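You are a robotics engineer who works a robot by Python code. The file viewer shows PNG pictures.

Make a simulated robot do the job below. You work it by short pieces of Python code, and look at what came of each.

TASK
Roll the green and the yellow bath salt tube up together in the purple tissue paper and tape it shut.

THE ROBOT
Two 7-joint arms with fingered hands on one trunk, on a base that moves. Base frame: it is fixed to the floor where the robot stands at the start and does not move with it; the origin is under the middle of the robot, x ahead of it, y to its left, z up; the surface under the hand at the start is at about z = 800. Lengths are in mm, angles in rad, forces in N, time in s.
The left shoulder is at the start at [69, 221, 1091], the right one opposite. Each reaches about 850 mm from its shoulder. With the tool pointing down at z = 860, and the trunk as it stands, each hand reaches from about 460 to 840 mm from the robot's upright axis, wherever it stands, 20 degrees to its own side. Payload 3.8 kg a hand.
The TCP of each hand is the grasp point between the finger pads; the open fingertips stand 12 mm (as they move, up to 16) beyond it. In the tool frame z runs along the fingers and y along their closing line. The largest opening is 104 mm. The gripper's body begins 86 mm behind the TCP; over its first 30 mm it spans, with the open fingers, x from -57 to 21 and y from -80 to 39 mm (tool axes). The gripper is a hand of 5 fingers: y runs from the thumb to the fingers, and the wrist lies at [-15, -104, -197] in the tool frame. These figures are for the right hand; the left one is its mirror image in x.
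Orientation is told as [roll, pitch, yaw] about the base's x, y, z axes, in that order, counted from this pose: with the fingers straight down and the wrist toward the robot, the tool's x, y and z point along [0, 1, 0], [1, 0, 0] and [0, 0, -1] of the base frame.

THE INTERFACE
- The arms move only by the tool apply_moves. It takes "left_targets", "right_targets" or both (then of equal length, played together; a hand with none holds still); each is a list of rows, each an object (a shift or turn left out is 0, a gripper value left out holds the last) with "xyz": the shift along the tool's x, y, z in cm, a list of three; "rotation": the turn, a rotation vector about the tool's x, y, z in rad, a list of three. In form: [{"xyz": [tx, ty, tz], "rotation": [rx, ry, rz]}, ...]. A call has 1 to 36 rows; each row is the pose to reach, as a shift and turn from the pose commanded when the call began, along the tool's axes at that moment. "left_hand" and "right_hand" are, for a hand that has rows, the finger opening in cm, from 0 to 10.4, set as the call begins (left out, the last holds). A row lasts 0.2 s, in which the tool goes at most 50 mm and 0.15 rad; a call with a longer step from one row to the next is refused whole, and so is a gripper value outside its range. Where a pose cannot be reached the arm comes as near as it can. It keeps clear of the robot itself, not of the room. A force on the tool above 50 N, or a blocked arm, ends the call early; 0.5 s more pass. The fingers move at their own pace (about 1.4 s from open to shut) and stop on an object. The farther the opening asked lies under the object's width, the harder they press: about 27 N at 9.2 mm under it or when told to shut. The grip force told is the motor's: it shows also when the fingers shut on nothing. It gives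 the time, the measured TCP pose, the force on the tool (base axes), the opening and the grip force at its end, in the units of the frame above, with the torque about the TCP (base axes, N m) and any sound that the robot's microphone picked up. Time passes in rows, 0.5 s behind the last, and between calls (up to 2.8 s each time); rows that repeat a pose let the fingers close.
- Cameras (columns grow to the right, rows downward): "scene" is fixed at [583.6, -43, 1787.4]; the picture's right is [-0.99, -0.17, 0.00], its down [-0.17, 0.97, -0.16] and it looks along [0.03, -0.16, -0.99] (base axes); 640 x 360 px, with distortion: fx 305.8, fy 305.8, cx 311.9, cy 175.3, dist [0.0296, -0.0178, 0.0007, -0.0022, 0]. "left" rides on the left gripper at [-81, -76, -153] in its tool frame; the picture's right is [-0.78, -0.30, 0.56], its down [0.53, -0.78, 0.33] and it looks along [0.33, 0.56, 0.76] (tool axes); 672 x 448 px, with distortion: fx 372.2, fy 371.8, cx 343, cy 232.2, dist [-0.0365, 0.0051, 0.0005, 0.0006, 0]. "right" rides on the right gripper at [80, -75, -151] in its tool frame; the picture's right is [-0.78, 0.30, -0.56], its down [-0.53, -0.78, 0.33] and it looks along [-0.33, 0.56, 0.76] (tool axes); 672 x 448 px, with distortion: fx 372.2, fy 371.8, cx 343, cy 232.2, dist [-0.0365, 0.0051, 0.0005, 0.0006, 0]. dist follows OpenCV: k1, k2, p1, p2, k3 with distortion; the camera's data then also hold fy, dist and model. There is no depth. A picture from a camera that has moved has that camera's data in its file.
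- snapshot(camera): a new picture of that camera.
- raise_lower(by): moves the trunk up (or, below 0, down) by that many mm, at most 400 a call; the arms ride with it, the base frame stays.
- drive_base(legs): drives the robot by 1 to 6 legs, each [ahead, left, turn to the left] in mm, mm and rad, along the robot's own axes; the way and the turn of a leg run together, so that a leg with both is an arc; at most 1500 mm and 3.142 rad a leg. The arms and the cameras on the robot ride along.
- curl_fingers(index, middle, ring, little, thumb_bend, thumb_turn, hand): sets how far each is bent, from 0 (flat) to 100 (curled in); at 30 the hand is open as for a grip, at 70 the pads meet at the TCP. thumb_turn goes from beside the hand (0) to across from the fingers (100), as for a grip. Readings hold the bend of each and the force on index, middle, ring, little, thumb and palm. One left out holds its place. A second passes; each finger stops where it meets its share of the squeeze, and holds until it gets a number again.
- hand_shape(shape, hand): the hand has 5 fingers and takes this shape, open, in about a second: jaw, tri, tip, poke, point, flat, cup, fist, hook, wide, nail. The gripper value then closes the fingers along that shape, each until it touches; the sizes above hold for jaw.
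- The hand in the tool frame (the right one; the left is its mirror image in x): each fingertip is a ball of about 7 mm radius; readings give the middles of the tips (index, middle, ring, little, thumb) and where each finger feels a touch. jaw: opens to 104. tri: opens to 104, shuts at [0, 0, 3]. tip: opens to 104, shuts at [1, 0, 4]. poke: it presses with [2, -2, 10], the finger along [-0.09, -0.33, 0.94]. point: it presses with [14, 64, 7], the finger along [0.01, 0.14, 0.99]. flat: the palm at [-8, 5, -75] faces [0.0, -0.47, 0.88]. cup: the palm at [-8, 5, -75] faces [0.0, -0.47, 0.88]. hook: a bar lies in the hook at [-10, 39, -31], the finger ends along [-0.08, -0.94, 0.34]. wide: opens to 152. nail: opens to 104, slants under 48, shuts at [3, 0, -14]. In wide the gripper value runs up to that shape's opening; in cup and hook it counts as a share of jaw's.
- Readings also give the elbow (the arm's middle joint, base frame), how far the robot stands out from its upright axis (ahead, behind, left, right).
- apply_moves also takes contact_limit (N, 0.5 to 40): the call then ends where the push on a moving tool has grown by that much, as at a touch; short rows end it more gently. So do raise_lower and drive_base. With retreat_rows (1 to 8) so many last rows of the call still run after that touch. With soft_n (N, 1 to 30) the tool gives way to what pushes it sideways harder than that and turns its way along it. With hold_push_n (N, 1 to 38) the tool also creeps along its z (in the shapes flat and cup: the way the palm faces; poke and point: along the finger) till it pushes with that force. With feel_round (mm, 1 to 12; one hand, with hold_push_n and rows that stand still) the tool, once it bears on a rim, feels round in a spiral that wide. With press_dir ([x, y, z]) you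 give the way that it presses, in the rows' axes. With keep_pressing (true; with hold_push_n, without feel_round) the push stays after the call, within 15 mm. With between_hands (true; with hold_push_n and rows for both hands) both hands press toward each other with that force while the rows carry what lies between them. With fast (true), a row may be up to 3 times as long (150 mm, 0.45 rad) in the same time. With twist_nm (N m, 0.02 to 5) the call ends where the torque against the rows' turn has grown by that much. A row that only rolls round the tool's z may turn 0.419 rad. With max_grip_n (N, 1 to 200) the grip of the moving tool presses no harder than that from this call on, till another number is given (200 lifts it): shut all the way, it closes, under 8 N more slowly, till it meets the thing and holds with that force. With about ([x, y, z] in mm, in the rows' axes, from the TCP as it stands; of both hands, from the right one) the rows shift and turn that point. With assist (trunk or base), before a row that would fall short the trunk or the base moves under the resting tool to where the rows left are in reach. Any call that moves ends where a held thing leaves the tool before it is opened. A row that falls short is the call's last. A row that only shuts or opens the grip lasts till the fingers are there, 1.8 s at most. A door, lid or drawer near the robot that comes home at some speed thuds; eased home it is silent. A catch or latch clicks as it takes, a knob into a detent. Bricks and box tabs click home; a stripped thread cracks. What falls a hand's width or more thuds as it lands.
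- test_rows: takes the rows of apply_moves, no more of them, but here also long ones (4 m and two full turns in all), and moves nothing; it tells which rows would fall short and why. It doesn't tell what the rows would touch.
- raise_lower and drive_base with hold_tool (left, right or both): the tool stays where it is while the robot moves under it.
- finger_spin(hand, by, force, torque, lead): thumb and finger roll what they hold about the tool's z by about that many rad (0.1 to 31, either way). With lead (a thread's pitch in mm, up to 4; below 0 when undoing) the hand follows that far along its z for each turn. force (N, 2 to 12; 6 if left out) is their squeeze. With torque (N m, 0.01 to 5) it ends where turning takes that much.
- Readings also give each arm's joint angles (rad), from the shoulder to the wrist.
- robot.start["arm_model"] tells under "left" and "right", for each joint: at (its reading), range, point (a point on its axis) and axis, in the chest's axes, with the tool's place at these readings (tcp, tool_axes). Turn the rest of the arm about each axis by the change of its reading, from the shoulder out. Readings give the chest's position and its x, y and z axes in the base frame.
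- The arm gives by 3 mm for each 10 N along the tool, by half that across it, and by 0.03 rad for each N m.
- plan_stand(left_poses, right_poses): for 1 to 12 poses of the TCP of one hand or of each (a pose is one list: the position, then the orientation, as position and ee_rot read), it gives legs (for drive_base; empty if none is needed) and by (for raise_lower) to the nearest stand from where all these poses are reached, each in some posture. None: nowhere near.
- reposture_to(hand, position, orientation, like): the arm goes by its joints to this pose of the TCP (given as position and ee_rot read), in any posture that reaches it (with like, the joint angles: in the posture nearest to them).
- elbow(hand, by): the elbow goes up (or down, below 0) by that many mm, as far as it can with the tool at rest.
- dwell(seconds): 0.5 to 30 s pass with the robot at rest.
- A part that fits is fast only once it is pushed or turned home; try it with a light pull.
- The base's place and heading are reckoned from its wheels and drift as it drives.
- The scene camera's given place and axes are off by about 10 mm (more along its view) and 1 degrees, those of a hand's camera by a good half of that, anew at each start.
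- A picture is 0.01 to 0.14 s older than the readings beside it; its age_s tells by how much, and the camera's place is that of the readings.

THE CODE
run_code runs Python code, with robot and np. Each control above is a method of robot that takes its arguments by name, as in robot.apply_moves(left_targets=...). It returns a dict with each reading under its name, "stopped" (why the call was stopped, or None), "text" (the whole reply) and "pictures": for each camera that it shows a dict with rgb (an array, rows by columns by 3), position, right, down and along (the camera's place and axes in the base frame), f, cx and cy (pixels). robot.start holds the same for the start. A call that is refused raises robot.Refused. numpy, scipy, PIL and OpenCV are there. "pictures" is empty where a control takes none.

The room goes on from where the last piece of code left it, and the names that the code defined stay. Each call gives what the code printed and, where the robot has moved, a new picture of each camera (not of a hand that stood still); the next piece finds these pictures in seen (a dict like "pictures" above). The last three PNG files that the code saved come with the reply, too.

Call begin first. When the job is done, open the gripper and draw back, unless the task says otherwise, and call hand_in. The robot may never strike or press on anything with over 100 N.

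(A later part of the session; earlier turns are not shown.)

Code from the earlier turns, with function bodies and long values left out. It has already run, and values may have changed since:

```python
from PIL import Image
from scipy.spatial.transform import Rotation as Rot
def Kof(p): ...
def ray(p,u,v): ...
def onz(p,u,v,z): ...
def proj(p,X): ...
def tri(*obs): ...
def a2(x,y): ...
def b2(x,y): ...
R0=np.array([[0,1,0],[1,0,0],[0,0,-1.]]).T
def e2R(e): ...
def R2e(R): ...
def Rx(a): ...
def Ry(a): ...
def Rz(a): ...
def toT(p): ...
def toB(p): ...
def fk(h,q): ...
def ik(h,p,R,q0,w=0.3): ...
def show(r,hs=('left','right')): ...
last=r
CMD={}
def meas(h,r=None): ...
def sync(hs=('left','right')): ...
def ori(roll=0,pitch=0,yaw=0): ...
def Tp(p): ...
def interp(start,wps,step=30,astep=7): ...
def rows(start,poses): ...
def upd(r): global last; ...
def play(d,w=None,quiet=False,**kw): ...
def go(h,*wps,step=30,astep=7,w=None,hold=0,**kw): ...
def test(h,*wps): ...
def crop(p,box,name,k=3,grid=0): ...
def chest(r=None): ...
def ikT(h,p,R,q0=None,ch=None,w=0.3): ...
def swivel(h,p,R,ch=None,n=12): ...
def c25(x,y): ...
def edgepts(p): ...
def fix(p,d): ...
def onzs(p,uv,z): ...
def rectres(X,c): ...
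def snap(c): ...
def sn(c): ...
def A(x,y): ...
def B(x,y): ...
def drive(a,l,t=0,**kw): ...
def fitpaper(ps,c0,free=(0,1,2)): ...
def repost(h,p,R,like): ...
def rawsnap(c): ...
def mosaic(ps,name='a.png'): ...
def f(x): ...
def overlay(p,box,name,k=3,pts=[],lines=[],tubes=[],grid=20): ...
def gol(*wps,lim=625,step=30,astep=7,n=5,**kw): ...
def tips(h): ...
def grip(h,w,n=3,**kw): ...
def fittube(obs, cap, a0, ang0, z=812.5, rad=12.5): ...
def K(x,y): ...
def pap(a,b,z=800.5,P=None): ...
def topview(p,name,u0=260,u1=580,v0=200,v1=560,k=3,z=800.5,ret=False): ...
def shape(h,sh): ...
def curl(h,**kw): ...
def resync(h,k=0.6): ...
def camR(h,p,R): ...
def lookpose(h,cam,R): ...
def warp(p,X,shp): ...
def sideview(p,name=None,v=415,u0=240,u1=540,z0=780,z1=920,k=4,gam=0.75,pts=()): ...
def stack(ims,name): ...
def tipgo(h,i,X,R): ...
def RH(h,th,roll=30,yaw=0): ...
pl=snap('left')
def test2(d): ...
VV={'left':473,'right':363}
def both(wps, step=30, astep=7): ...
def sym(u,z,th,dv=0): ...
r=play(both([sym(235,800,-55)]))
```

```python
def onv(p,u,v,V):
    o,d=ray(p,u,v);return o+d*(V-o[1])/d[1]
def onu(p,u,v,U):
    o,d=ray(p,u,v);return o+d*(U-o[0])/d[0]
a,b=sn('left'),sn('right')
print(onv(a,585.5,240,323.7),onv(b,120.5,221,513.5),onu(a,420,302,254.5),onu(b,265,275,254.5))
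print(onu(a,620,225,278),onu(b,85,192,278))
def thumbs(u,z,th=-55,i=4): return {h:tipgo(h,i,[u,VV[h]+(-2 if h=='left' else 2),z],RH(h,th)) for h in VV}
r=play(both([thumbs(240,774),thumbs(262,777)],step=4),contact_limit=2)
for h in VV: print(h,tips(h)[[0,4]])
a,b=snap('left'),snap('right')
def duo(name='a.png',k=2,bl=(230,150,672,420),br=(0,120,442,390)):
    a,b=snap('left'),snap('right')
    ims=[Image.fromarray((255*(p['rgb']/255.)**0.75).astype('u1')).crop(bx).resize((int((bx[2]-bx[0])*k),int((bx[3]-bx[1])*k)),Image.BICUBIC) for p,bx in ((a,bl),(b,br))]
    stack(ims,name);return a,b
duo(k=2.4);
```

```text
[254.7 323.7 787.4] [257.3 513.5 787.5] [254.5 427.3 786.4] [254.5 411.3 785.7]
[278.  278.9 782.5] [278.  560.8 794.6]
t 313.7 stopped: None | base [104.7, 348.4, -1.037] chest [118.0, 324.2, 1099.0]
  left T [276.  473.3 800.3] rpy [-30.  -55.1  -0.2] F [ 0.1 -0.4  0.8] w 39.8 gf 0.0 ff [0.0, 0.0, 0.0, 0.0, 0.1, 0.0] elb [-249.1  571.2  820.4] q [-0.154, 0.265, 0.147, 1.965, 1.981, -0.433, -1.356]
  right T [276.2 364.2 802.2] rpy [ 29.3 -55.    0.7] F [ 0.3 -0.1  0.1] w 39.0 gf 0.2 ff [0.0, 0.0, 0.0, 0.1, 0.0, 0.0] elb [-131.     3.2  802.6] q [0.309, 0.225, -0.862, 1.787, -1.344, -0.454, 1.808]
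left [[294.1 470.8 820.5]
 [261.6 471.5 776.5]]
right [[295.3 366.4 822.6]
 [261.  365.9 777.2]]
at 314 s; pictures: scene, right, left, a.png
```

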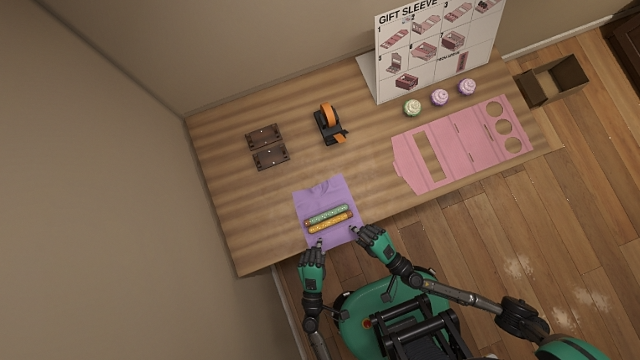

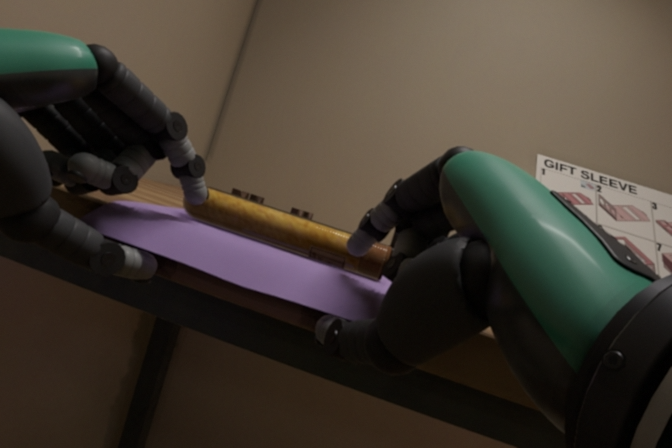

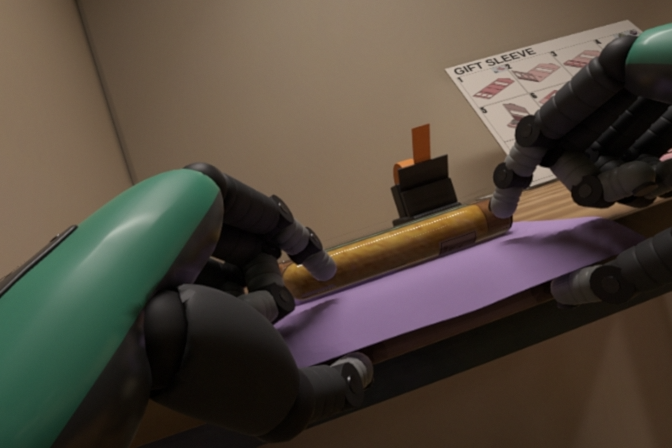

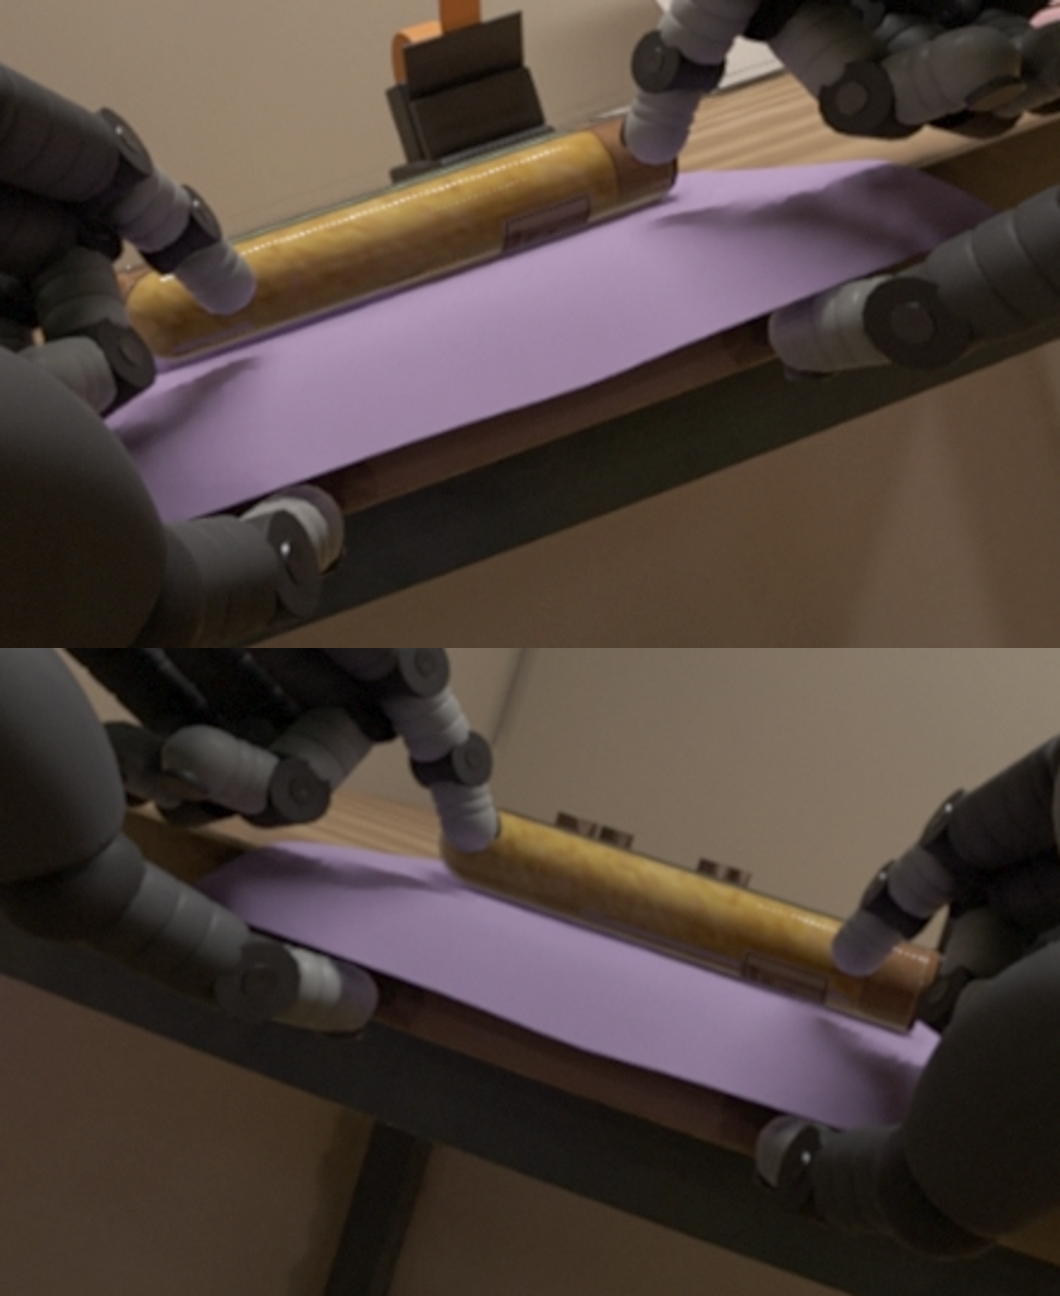

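```python
for h in VV: resync(h)
r=play(both([thumbs(265,781),thumbs(264,792),thumbs(263,803)],step=3),contact_limit=2.5)
for h in VV: print(h,tips(h)[[0,4]])
duo(k=2.4);
```

```text
t 316.1 stopped: None | base [104.7, 348.4, -1.037] chest [117.9, 324.5, 1099.0]
  left T [276.9 473.7 826.3] rpy [-30.  -54.7   0. ] F [ 0.1 -0.1 -0.6] w 39.8 gf 0.0 ff [0.0, 0.1, 0.0, 0.1, 0.1, 0.0] elb [-248.1  597.9  827.6] q [-0.166, 0.363, 0.122, 2.044, 1.922, -0.337, -1.211]
  right T [277.5 363.5 827.4] rpy [ 30.3 -55.2   0. ] F [-0.3  0.3  0.2] w 39.0 gf 0.1 ff [0.0, 0.0, 0.0, 0.0, 0.1, 0.1] elb [-130.     1.3  807.8] q [0.326, 0.23, -0.857, 1.852, -1.199, -0.471, 1.67]
left [[295.2 471.3 846.3]
 [262.4 471.9 802.6]]
right [[296.5 365.5 847.9]
 [262.4 365.4 802.3]]
at 316 s; pictures: scene, right, left, a.png
```

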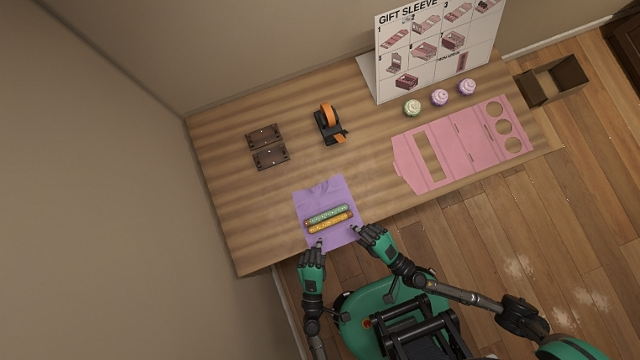

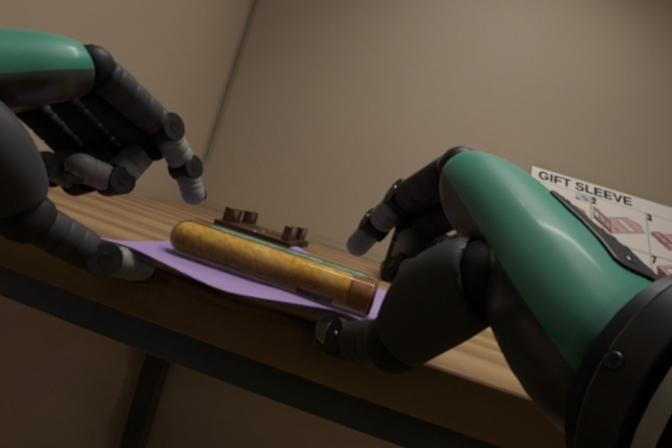

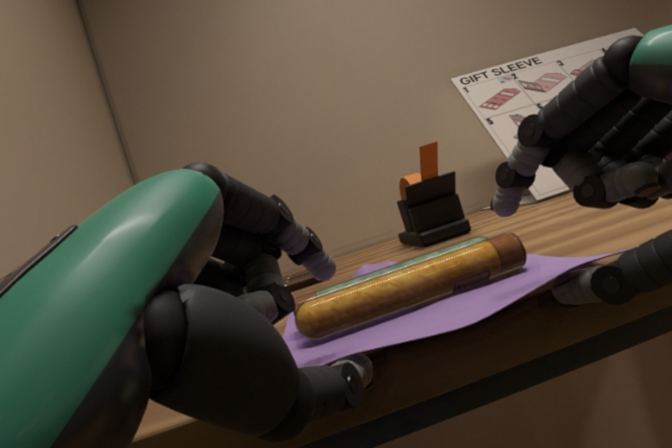

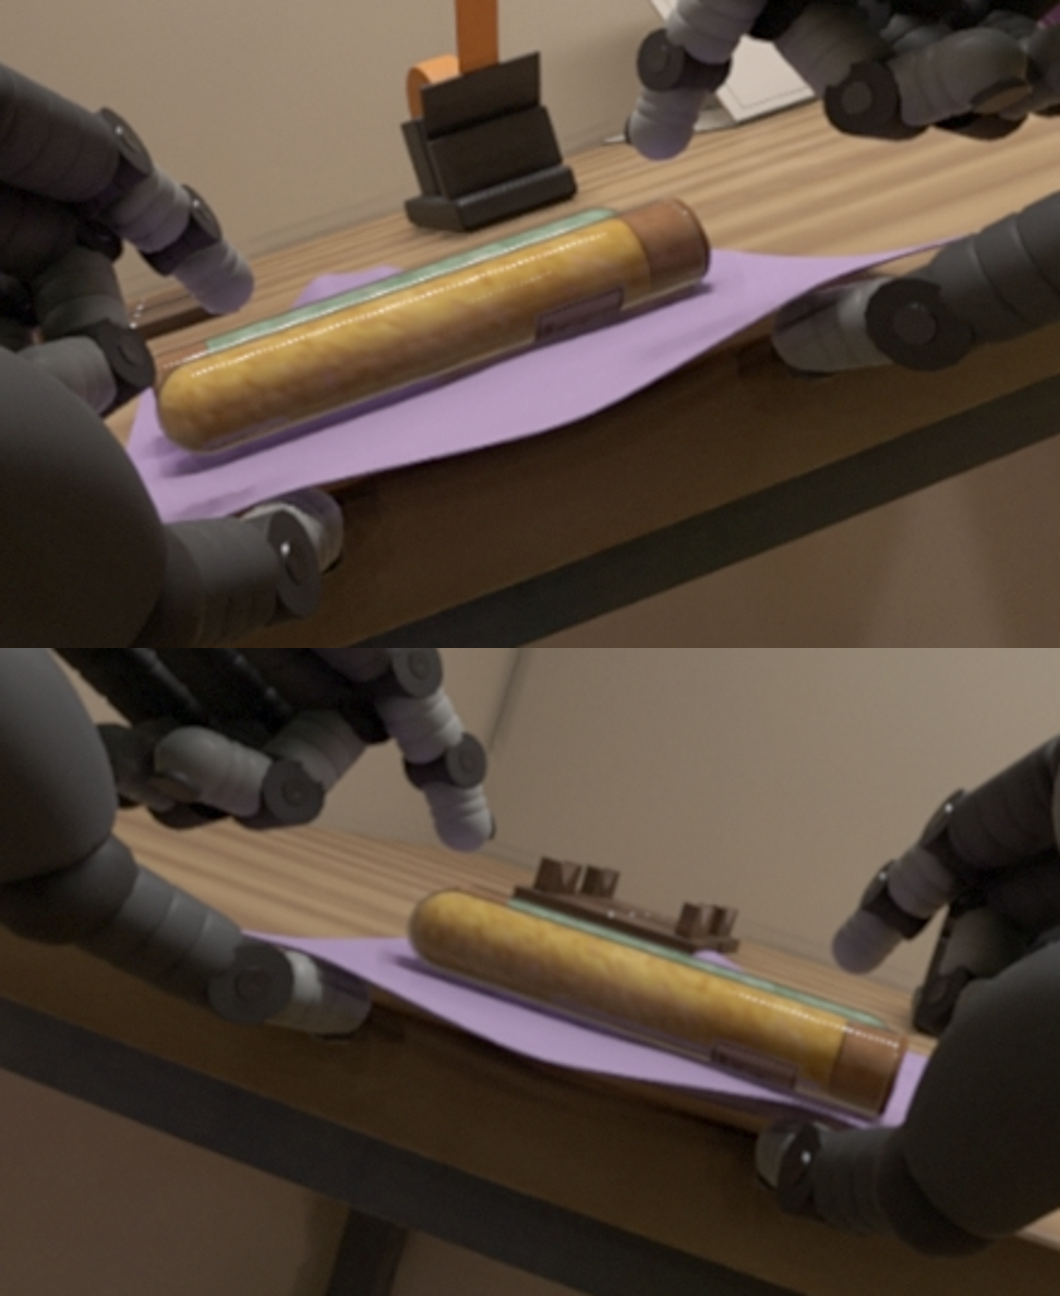

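```python
for h in VV: resync(h)
base={h:CMD[h] for h in VV}
for w in (30,20,10):
    play({h:[(base[h][0]-base[h][1][:,1]*(40-w)/2,base[h][1])] for h in VV},{h:w for h in VV},quiet=True,max_grip_n=6)
    print(w,[tips(h)[[0,4]].tolist() for h in VV][0],last['left_gripper_width'],last['right_gripper_width'])
duo('b.png',k=2.4)
r=play({h:[(base[h][0]-base[h][1][:,1]*18,base[h][1])]*5 for h in VV},{h:0 for h in VV},max_grip_n=6)
for h in VV: print(h,tips(h)[[0,4]],last[h+'_fingertips'])
duo(k=2.4);
```

```text
30 [[288.9963720189891, 471.7526096935303, 838.1995824597907], [262.8608197326675, 471.71284464648306, 803.2818029566495]] 34.3 33.3
20 [[284.0425914690554, 470.52266916831286, 830.7783418824231], [263.70782245168266, 471.2903343210654, 802.6582803742516]] 22.6 22.8
10 [[277.19125411731346, 470.1741508725659, 822.4494892694256], [261.7797743900117, 471.80260984821564, 803.0891066807578]] 11.7 13.3
t 320.7 stopped: None | base [104.7, 348.4, -1.037] chest [117.9, 324.5, 1099.3]
  left T [267.1 472.1 813.4] rpy [-29.9 -54.7  -0. ] F [-0.1  0.2  0.1] w 0.2 gf 6.2 ff [0.0, 0.0, 0.0, 0.1, 0.0, 0.1] elb [-255.1  578.1  821.1] q [-0.194, 0.29, 0.148, 2.028, 1.95, -0.4, -1.297]
  right T [267.  363.3 813.2] rpy [ 30.3 -55.2  -0. ] F [ 0.4 -0.5 -1. ] w 0.1 gf 5.6 ff [0.0, 0.0, 0.0, 0.1, 0.1, 0.0] elb [-135.6   -1.2  806.3] q [0.295, 0.241, -0.869, 1.836, -1.304, -0.473, 1.765]
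left [[273.3 468.1 817.1]
 [265.1 470.1 804. ]] [[-2.0, 6.6, 4.5], [9.2, -4.0, -53.0], [25.2, -7.8, -60.0], [35.1, -7.6, -66.1], [0.2, -8.8, 4.3]]
right [[272.5 366.  815.2]
 [265.  365.8 803.9]] [[0.7, 4.8, 4.3], [-9.1, -3.6, -52.9], [-25.2, -6.4, -59.5], [-36.1, -7.2, -66.3], [0.4, -8.8, 4.4]]
at 321 s; pictures: scene, right, left, b.png, a.png
```

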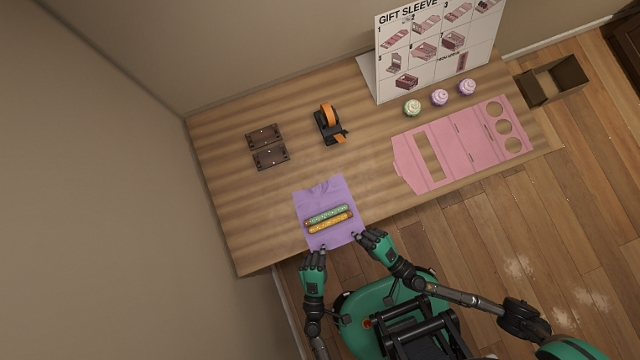

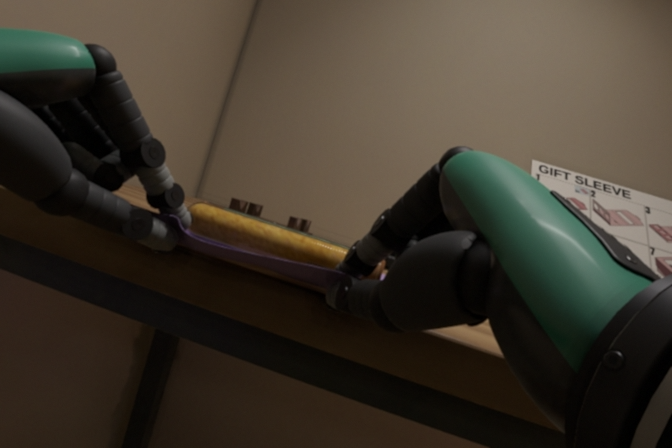

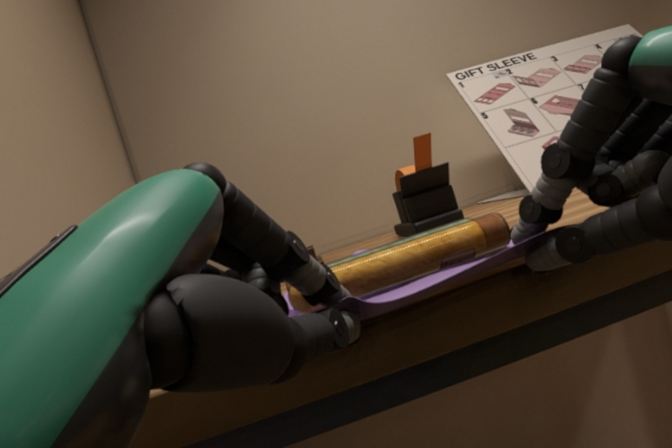

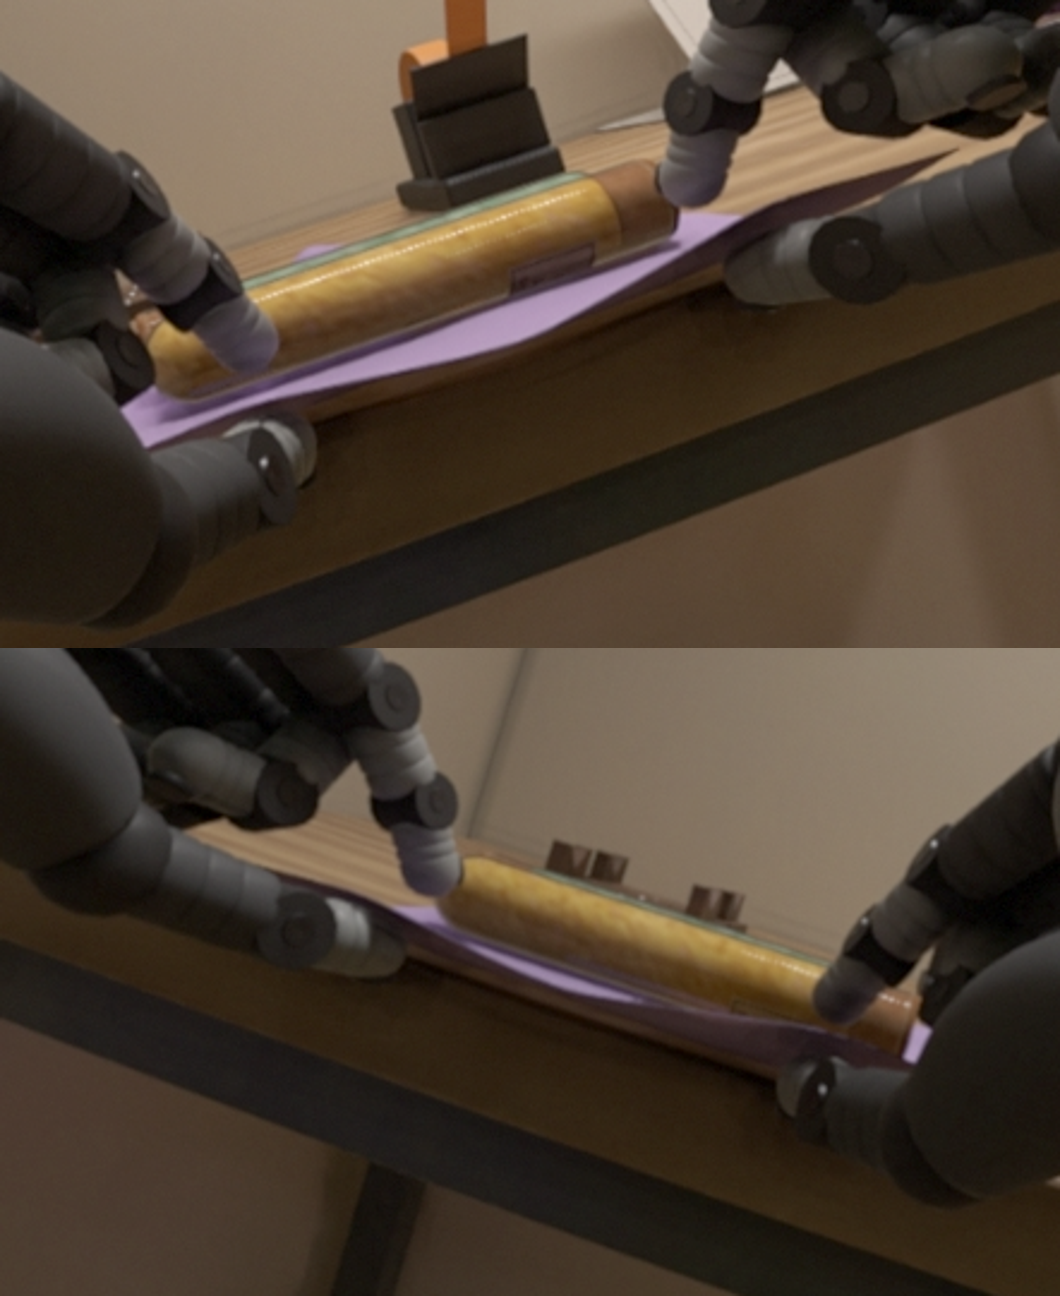

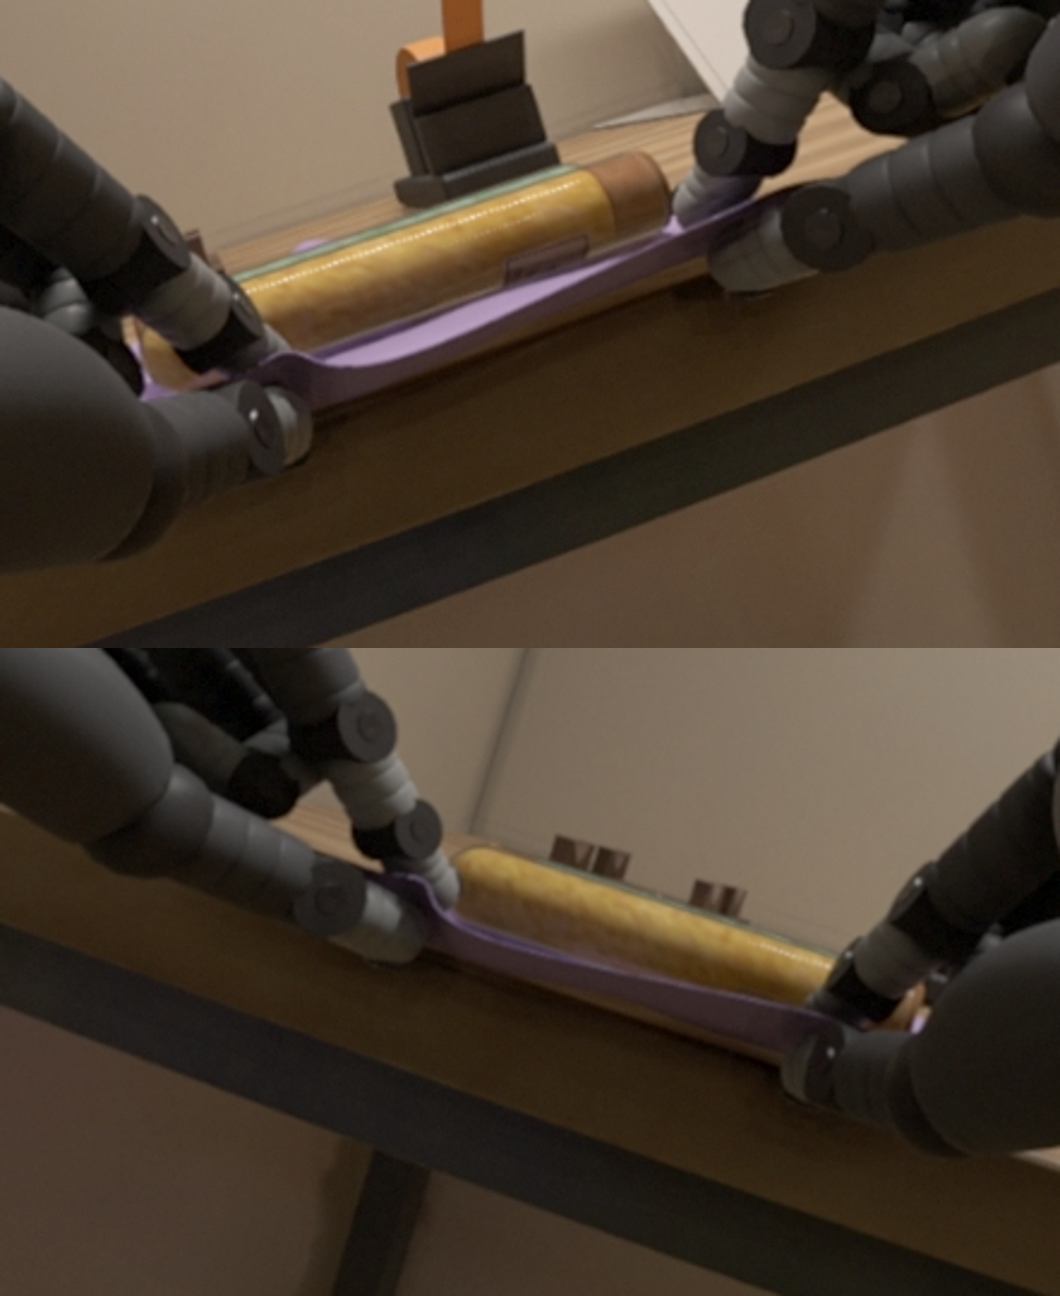

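```python
PP=np.array([0,-1.5,4.3])
PV={h:(CMD[h][0]+CMD[h][1]@PP) for h in VV};print(PV)
def invol(phi,uA=334,l0=65,r=13):
    f=np.radians(phi);return np.array([uA-r*np.sin(f)-(l0-r*f)*np.cos(f),813.6-r*np.cos(f)+(l0-r*f)*np.sin(f)])
def pinch(u,z,th):
    return {h:(np.array([u,PV[h][1]+(-0.5 if h=='left' else 0.5),z])-RH(h,th)@PP,RH(h,th)) for h in VV}
path=[pinch(*invol(f),np.clip(f-90,-55,40)) for f in range(15,150,5)]
test2(both(path,50,12))
r=play(both(path[:16],step=6,astep=4))
duo(k=2.4,bl=(230,150,672,448),br=(0,150,442,448));
```

```text
{'left': array([268.9, 471.2, 808.4]), 'right': array([269.7, 365.5, 809.5])}
every row is in reach
left fingertips at the last pose, as now bent (base frame): [[586.0, -66.0, 838.0], [634.0, -66.0, 881.0], [649.0, -56.0, 881.0], [658.0, -47.0, 881.0], [583.0, -56.0, 847.0]]
right fingertips at the last pose, as now bent (base frame): [[499.0, -118.0, 839.0], [478.0, -162.0, 882.0], [462.0, -168.0, 881.0], [449.0, -172.0, 881.0], [493.0, -110.0, 847.0]]
t 330.3 stopped: None | base [104.8, 348.4, -1.037] chest [117.9, 324.5, 1099.5]
  left T [321.7 474.1 862.5] rpy [-29.9   0.2   0.2] F [-0.5  0.4 -0.3] w 0.2 gf 6.4 ff [0.0, 0.0, 0.0, 0.1, 0.0, 0.0] elb [-66.2 635.9 862.5] q [0.541, 0.539, -0.035, 1.901, 0.883, -1.389, 0.483]
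  right T [323.3 364.2 862. ] rpy [30.   0.5 -0. ] F [-0.4 -0.7 -0.2] w 0.1 gf 5.8 ff [0.0, 0.0, 0.1, 0.0, 0.1, 0.1] elb [ 40.4   8.3 902.8] q [1.007, 0.213, -0.873, 1.7, 0.483, -1.278, 1.164]
at 330 s; pictures: scene, right, left, a.png
```

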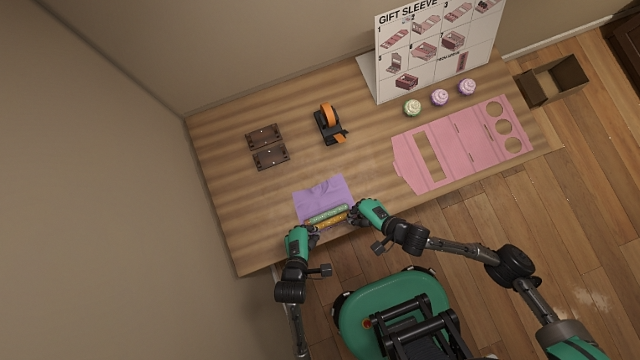

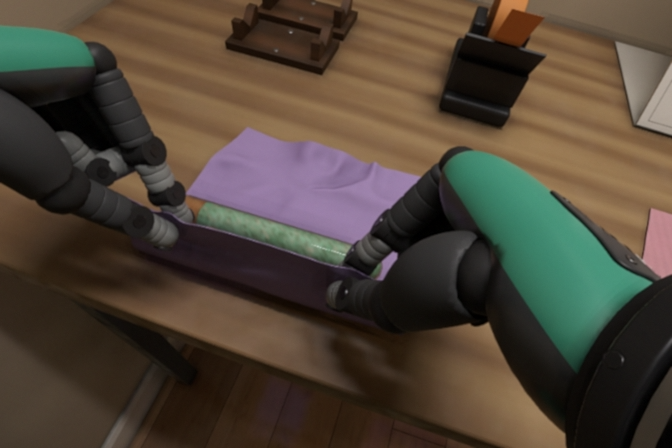

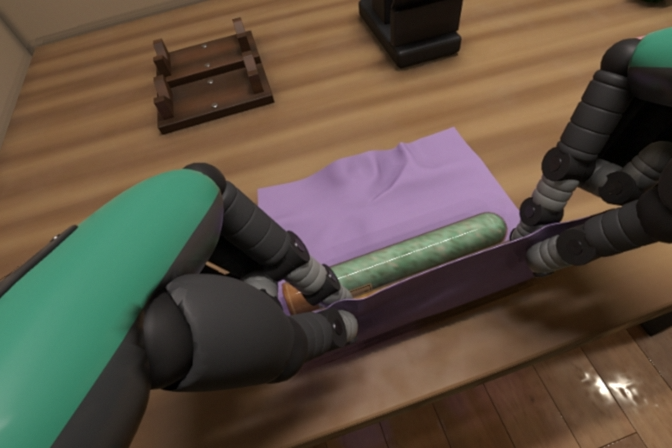

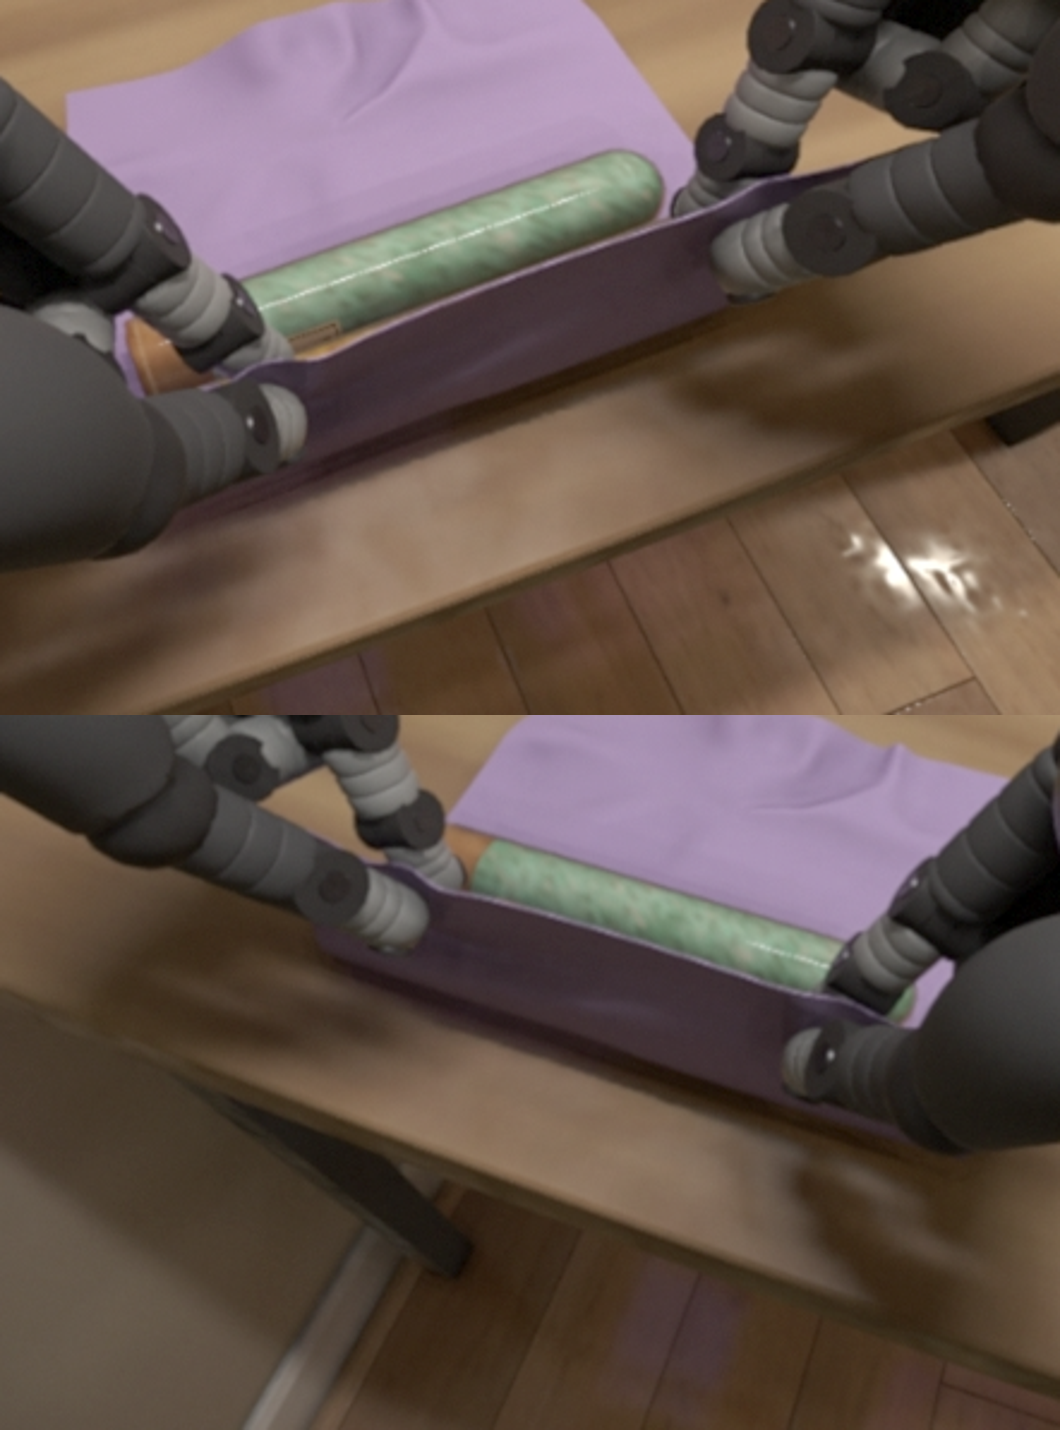

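```python
i1=topview(sn('left'),None,u0=300,u1=420,v0=300,v1=540,k=4,z=813,ret=True)
r=play(both(path[16:22],step=6,astep=4))
if toT(last['left_elbow'])[1]<660:
    r=play(both(path[22:],step=6,astep=4))
a,b=duo(k=2.4,bl=(230,150,672,448),br=(0,150,442,448))
for h in VV: print(h,tips(h)[[0,4]])
stack([i1,topview(a,None,u0=300,u1=420,v0=300,v1=540,k=4,z=813,ret=True),topview(b,None,u0=300,u1=420,v0=300,v1=540,k=4,z=813,ret=True)],'b.png');print(a['position'],b['position'])
```

```text
t 333.3 stopped: None | base [104.8, 348.4, -1.037] chest [118.0, 324.3, 1099.4]
  left T [344.1 472.7 854.8] rpy [-30.3  30.   -0.2] F [-0.8 -0.3  0.3] w 0.2 gf 5.9 ff [0.0, 0.1, 0.0, 0.0, 0.0, 0.0] elb [ 33.5 611.2 921.6] q [0.984, 0.461, -0.239, 1.351, 0.955, -1.773, 0.562]
  right T [344.7 363.8 856.9] rpy [30.1 30.1  0. ] F [ 0.5 -0.1  0.2] w 0.1 gf 5.9 ff [0.0, 0.1, 0.2, 0.1, 0.1, 0.1] elb [ 77.9  65.1 959.1] q [1.232, -0.007, -0.73, 1.114, 0.85, -1.515, 1.012]
t 335.2 stopped: None | base [104.8, 348.4, -1.037] chest [119.0, 324.1, 1098.6]
  left T [356.7 473.5 843.6] rpy [-30.2  39.9  -0.2] F [-0.2 -0.2 -0.4] w 0.2 gf 6.0 ff [0.0, 0.0, 0.0, 0.0, 0.1, 0.0] elb [ 65.2 589.3 949.7] q [1.148, 0.396, -0.309, 1.047, 0.939, -1.838, 0.525]
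  right T [356.5 364.6 844.2] rpy [29.7 40.3 -0.1] F [-0.1 -0.7 -0.4] w 0.1 gf 6.2 ff [0.1, 0.0, 0.1, 0.0, 0.0, 0.0] elb [  98.9   85.4 1007.5] q [1.429, -0.075, -0.874, 0.714, 1.126, -1.48, 0.93]
left [[360.1 469.5 836.3]
 [349.4 472.8 844.9]]
right [[358.  367.3 838.5]
 [347.4 367.1 847.1]]
[ 412.8  474.  1014.4] [ 407.8  358.3 1040.9]
at 335 s; pictures: scene, right, left, a.png, b.png
```

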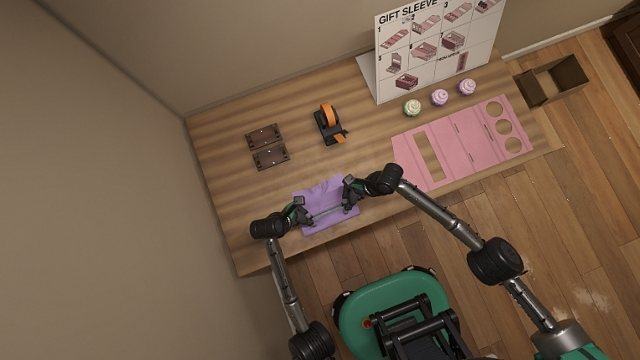

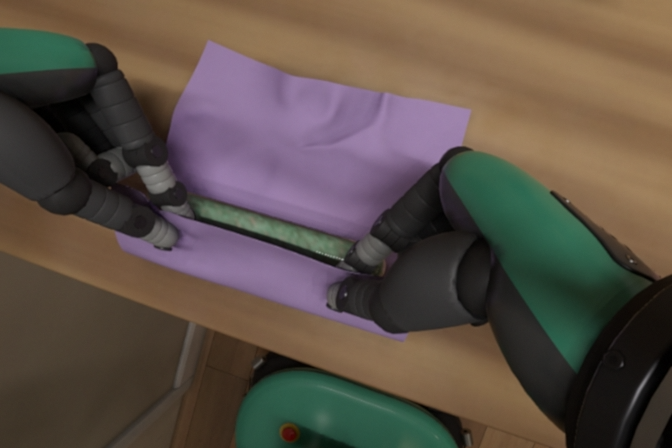

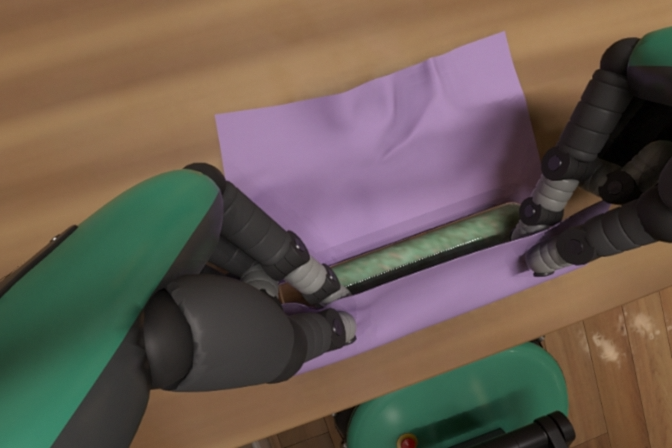

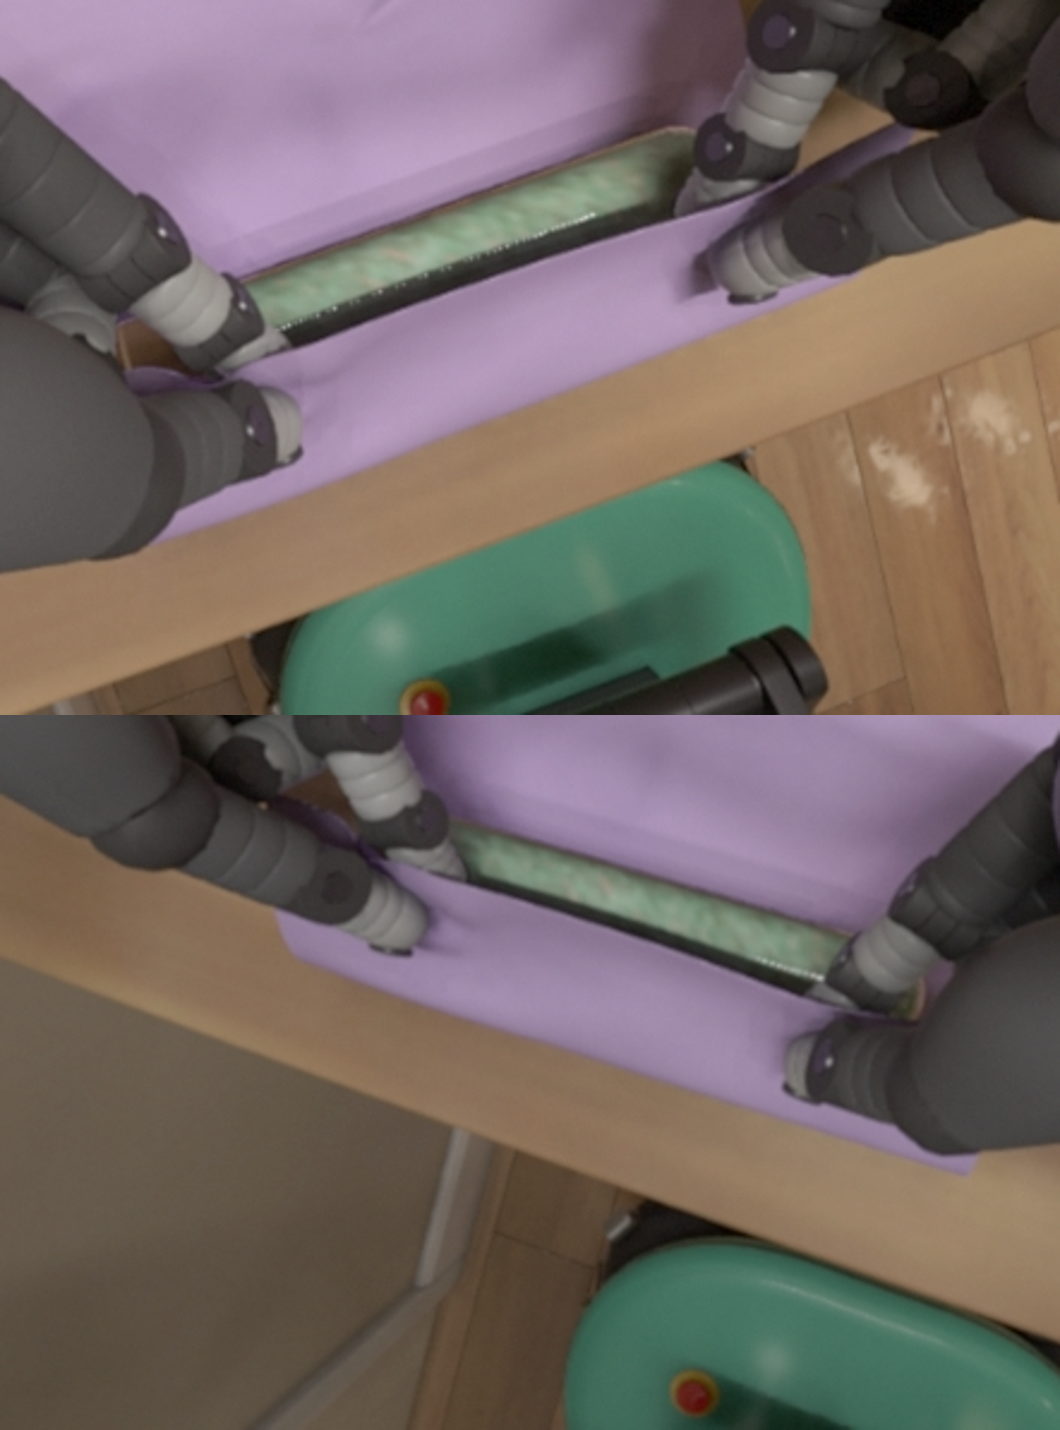

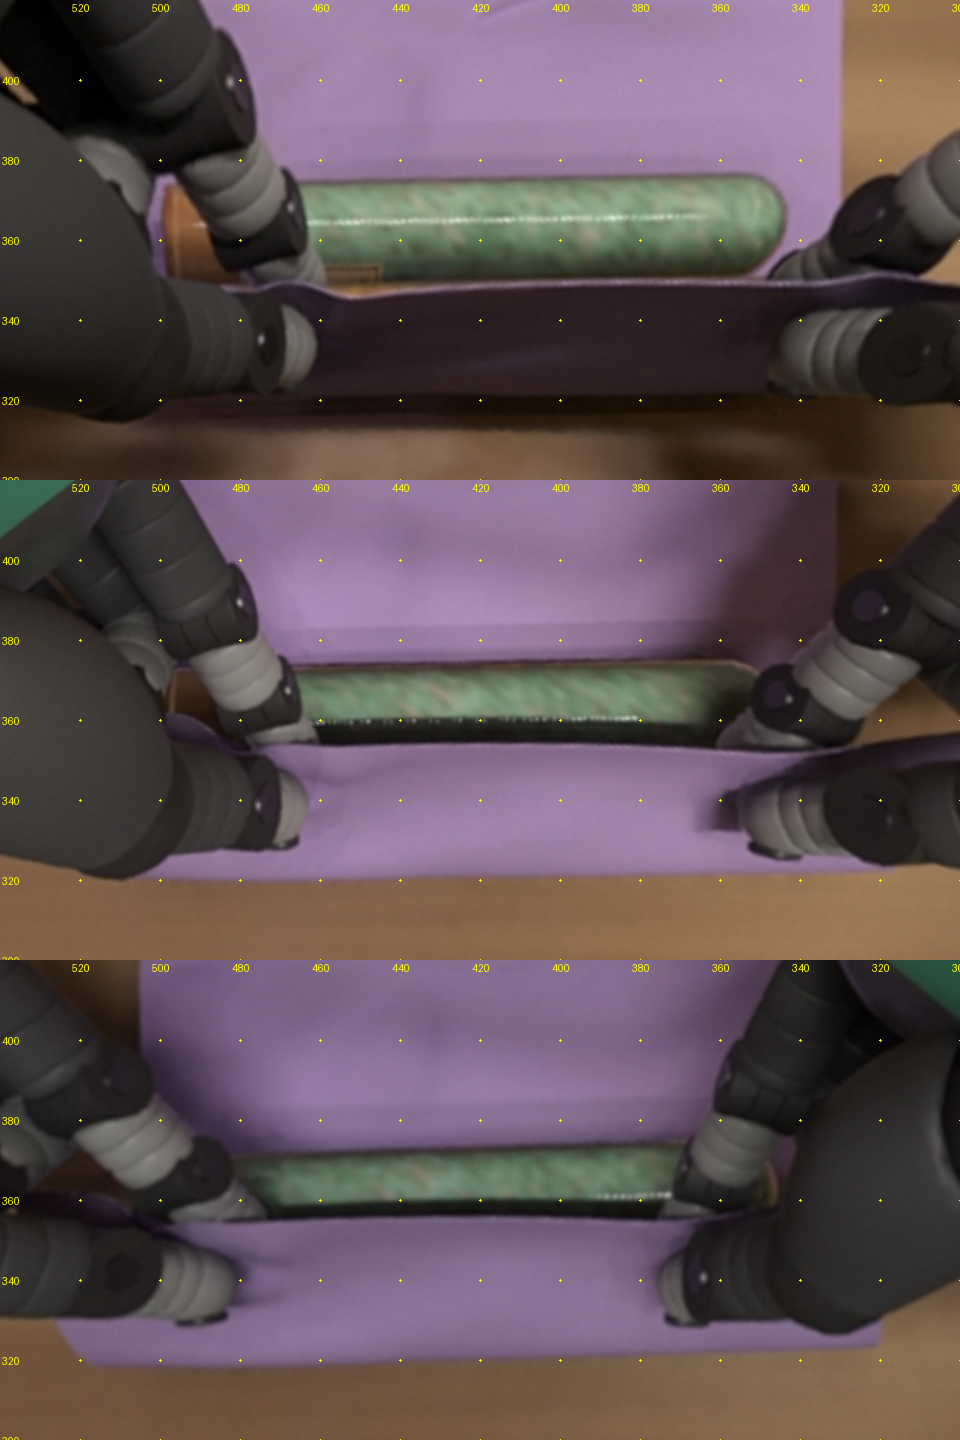

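```python
for h in VV: print(h,CMD[h][0]-meas(h)[0])
tg={'left':(CMD['left'][0]+[21.5,0,1],CMD['left'][1]),'right':(CMD['right'][0]+[18.5,0,0],CMD['right'][1])}
test2(both([tg],10))
r=play(both([tg],step=2.5))
a,b=snap('left'),snap('right')
for h in VV: print(h,tips(h)[[0,4]])
stack([topview(a,None,u0=310,u1=490,v0=300,v1=540,k=4,z=813,ret=True),topview(b,None,u0=310,u1=490,v0=300,v1=540,k=4,z=813,ret=True)],'b.png');print(a['position'],b['position'])
```

```text
left [-0.3 -0.6  0.9]
right [-0.1 -0.7  0.3]
every row is in reach
left fingertips at the last pose, as now bent (base frame): [[598.0, -85.0, 839.0], [645.0, -85.0, 883.0], [660.0, -74.0, 882.0], [669.0, -65.0, 882.0], [595.0, -75.0, 846.0]]
right fingertips at the last pose, as now bent (base frame): [[508.0, -134.0, 839.0], [487.0, -178.0, 882.0], [471.0, -184.0, 881.0], [459.0, -188.0, 881.0], [502.0, -126.0, 847.0]]
t 337.7 stopped: None | base [104.7, 348.4, -1.037] chest [118.9, 324.6, 1099.0]
  left T [378.3 473.  845.6] rpy [-30.2  39.9  -0.2] F [-0.8 -0.9  0.1] w 0.2 gf 6.3 ff [0.0, 0.1, 0.0, 0.1, 0.1, 0.0] elb [ 78.9 579.5 975.2] q [1.25, 0.356, -0.339, 0.867, 0.911, -1.794, 0.459]
  right T [375.8 363.7 844.8] rpy [29.8 40.3 -0.1] F [-0.1  0.3  0.3] w 0.1 gf 6.3 ff [0.1, 0.0, 0.0, 0.0, 0.1, 0.1] elb [ 100.   115.7 1050.9] q [1.587, -0.157, -1.11, 0.407, 1.405, -1.375, 0.805]
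left [[381.6 469.1 838.3]
 [371.  472.3 846.9]]
right [[377.3 366.4 839.1]
 [366.7 366.2 847.7]]
[ 434.2  475.  1015.3] [ 426.8  358.8 1041.6]
at 338 s; pictures: scene, right, left, b.png
```

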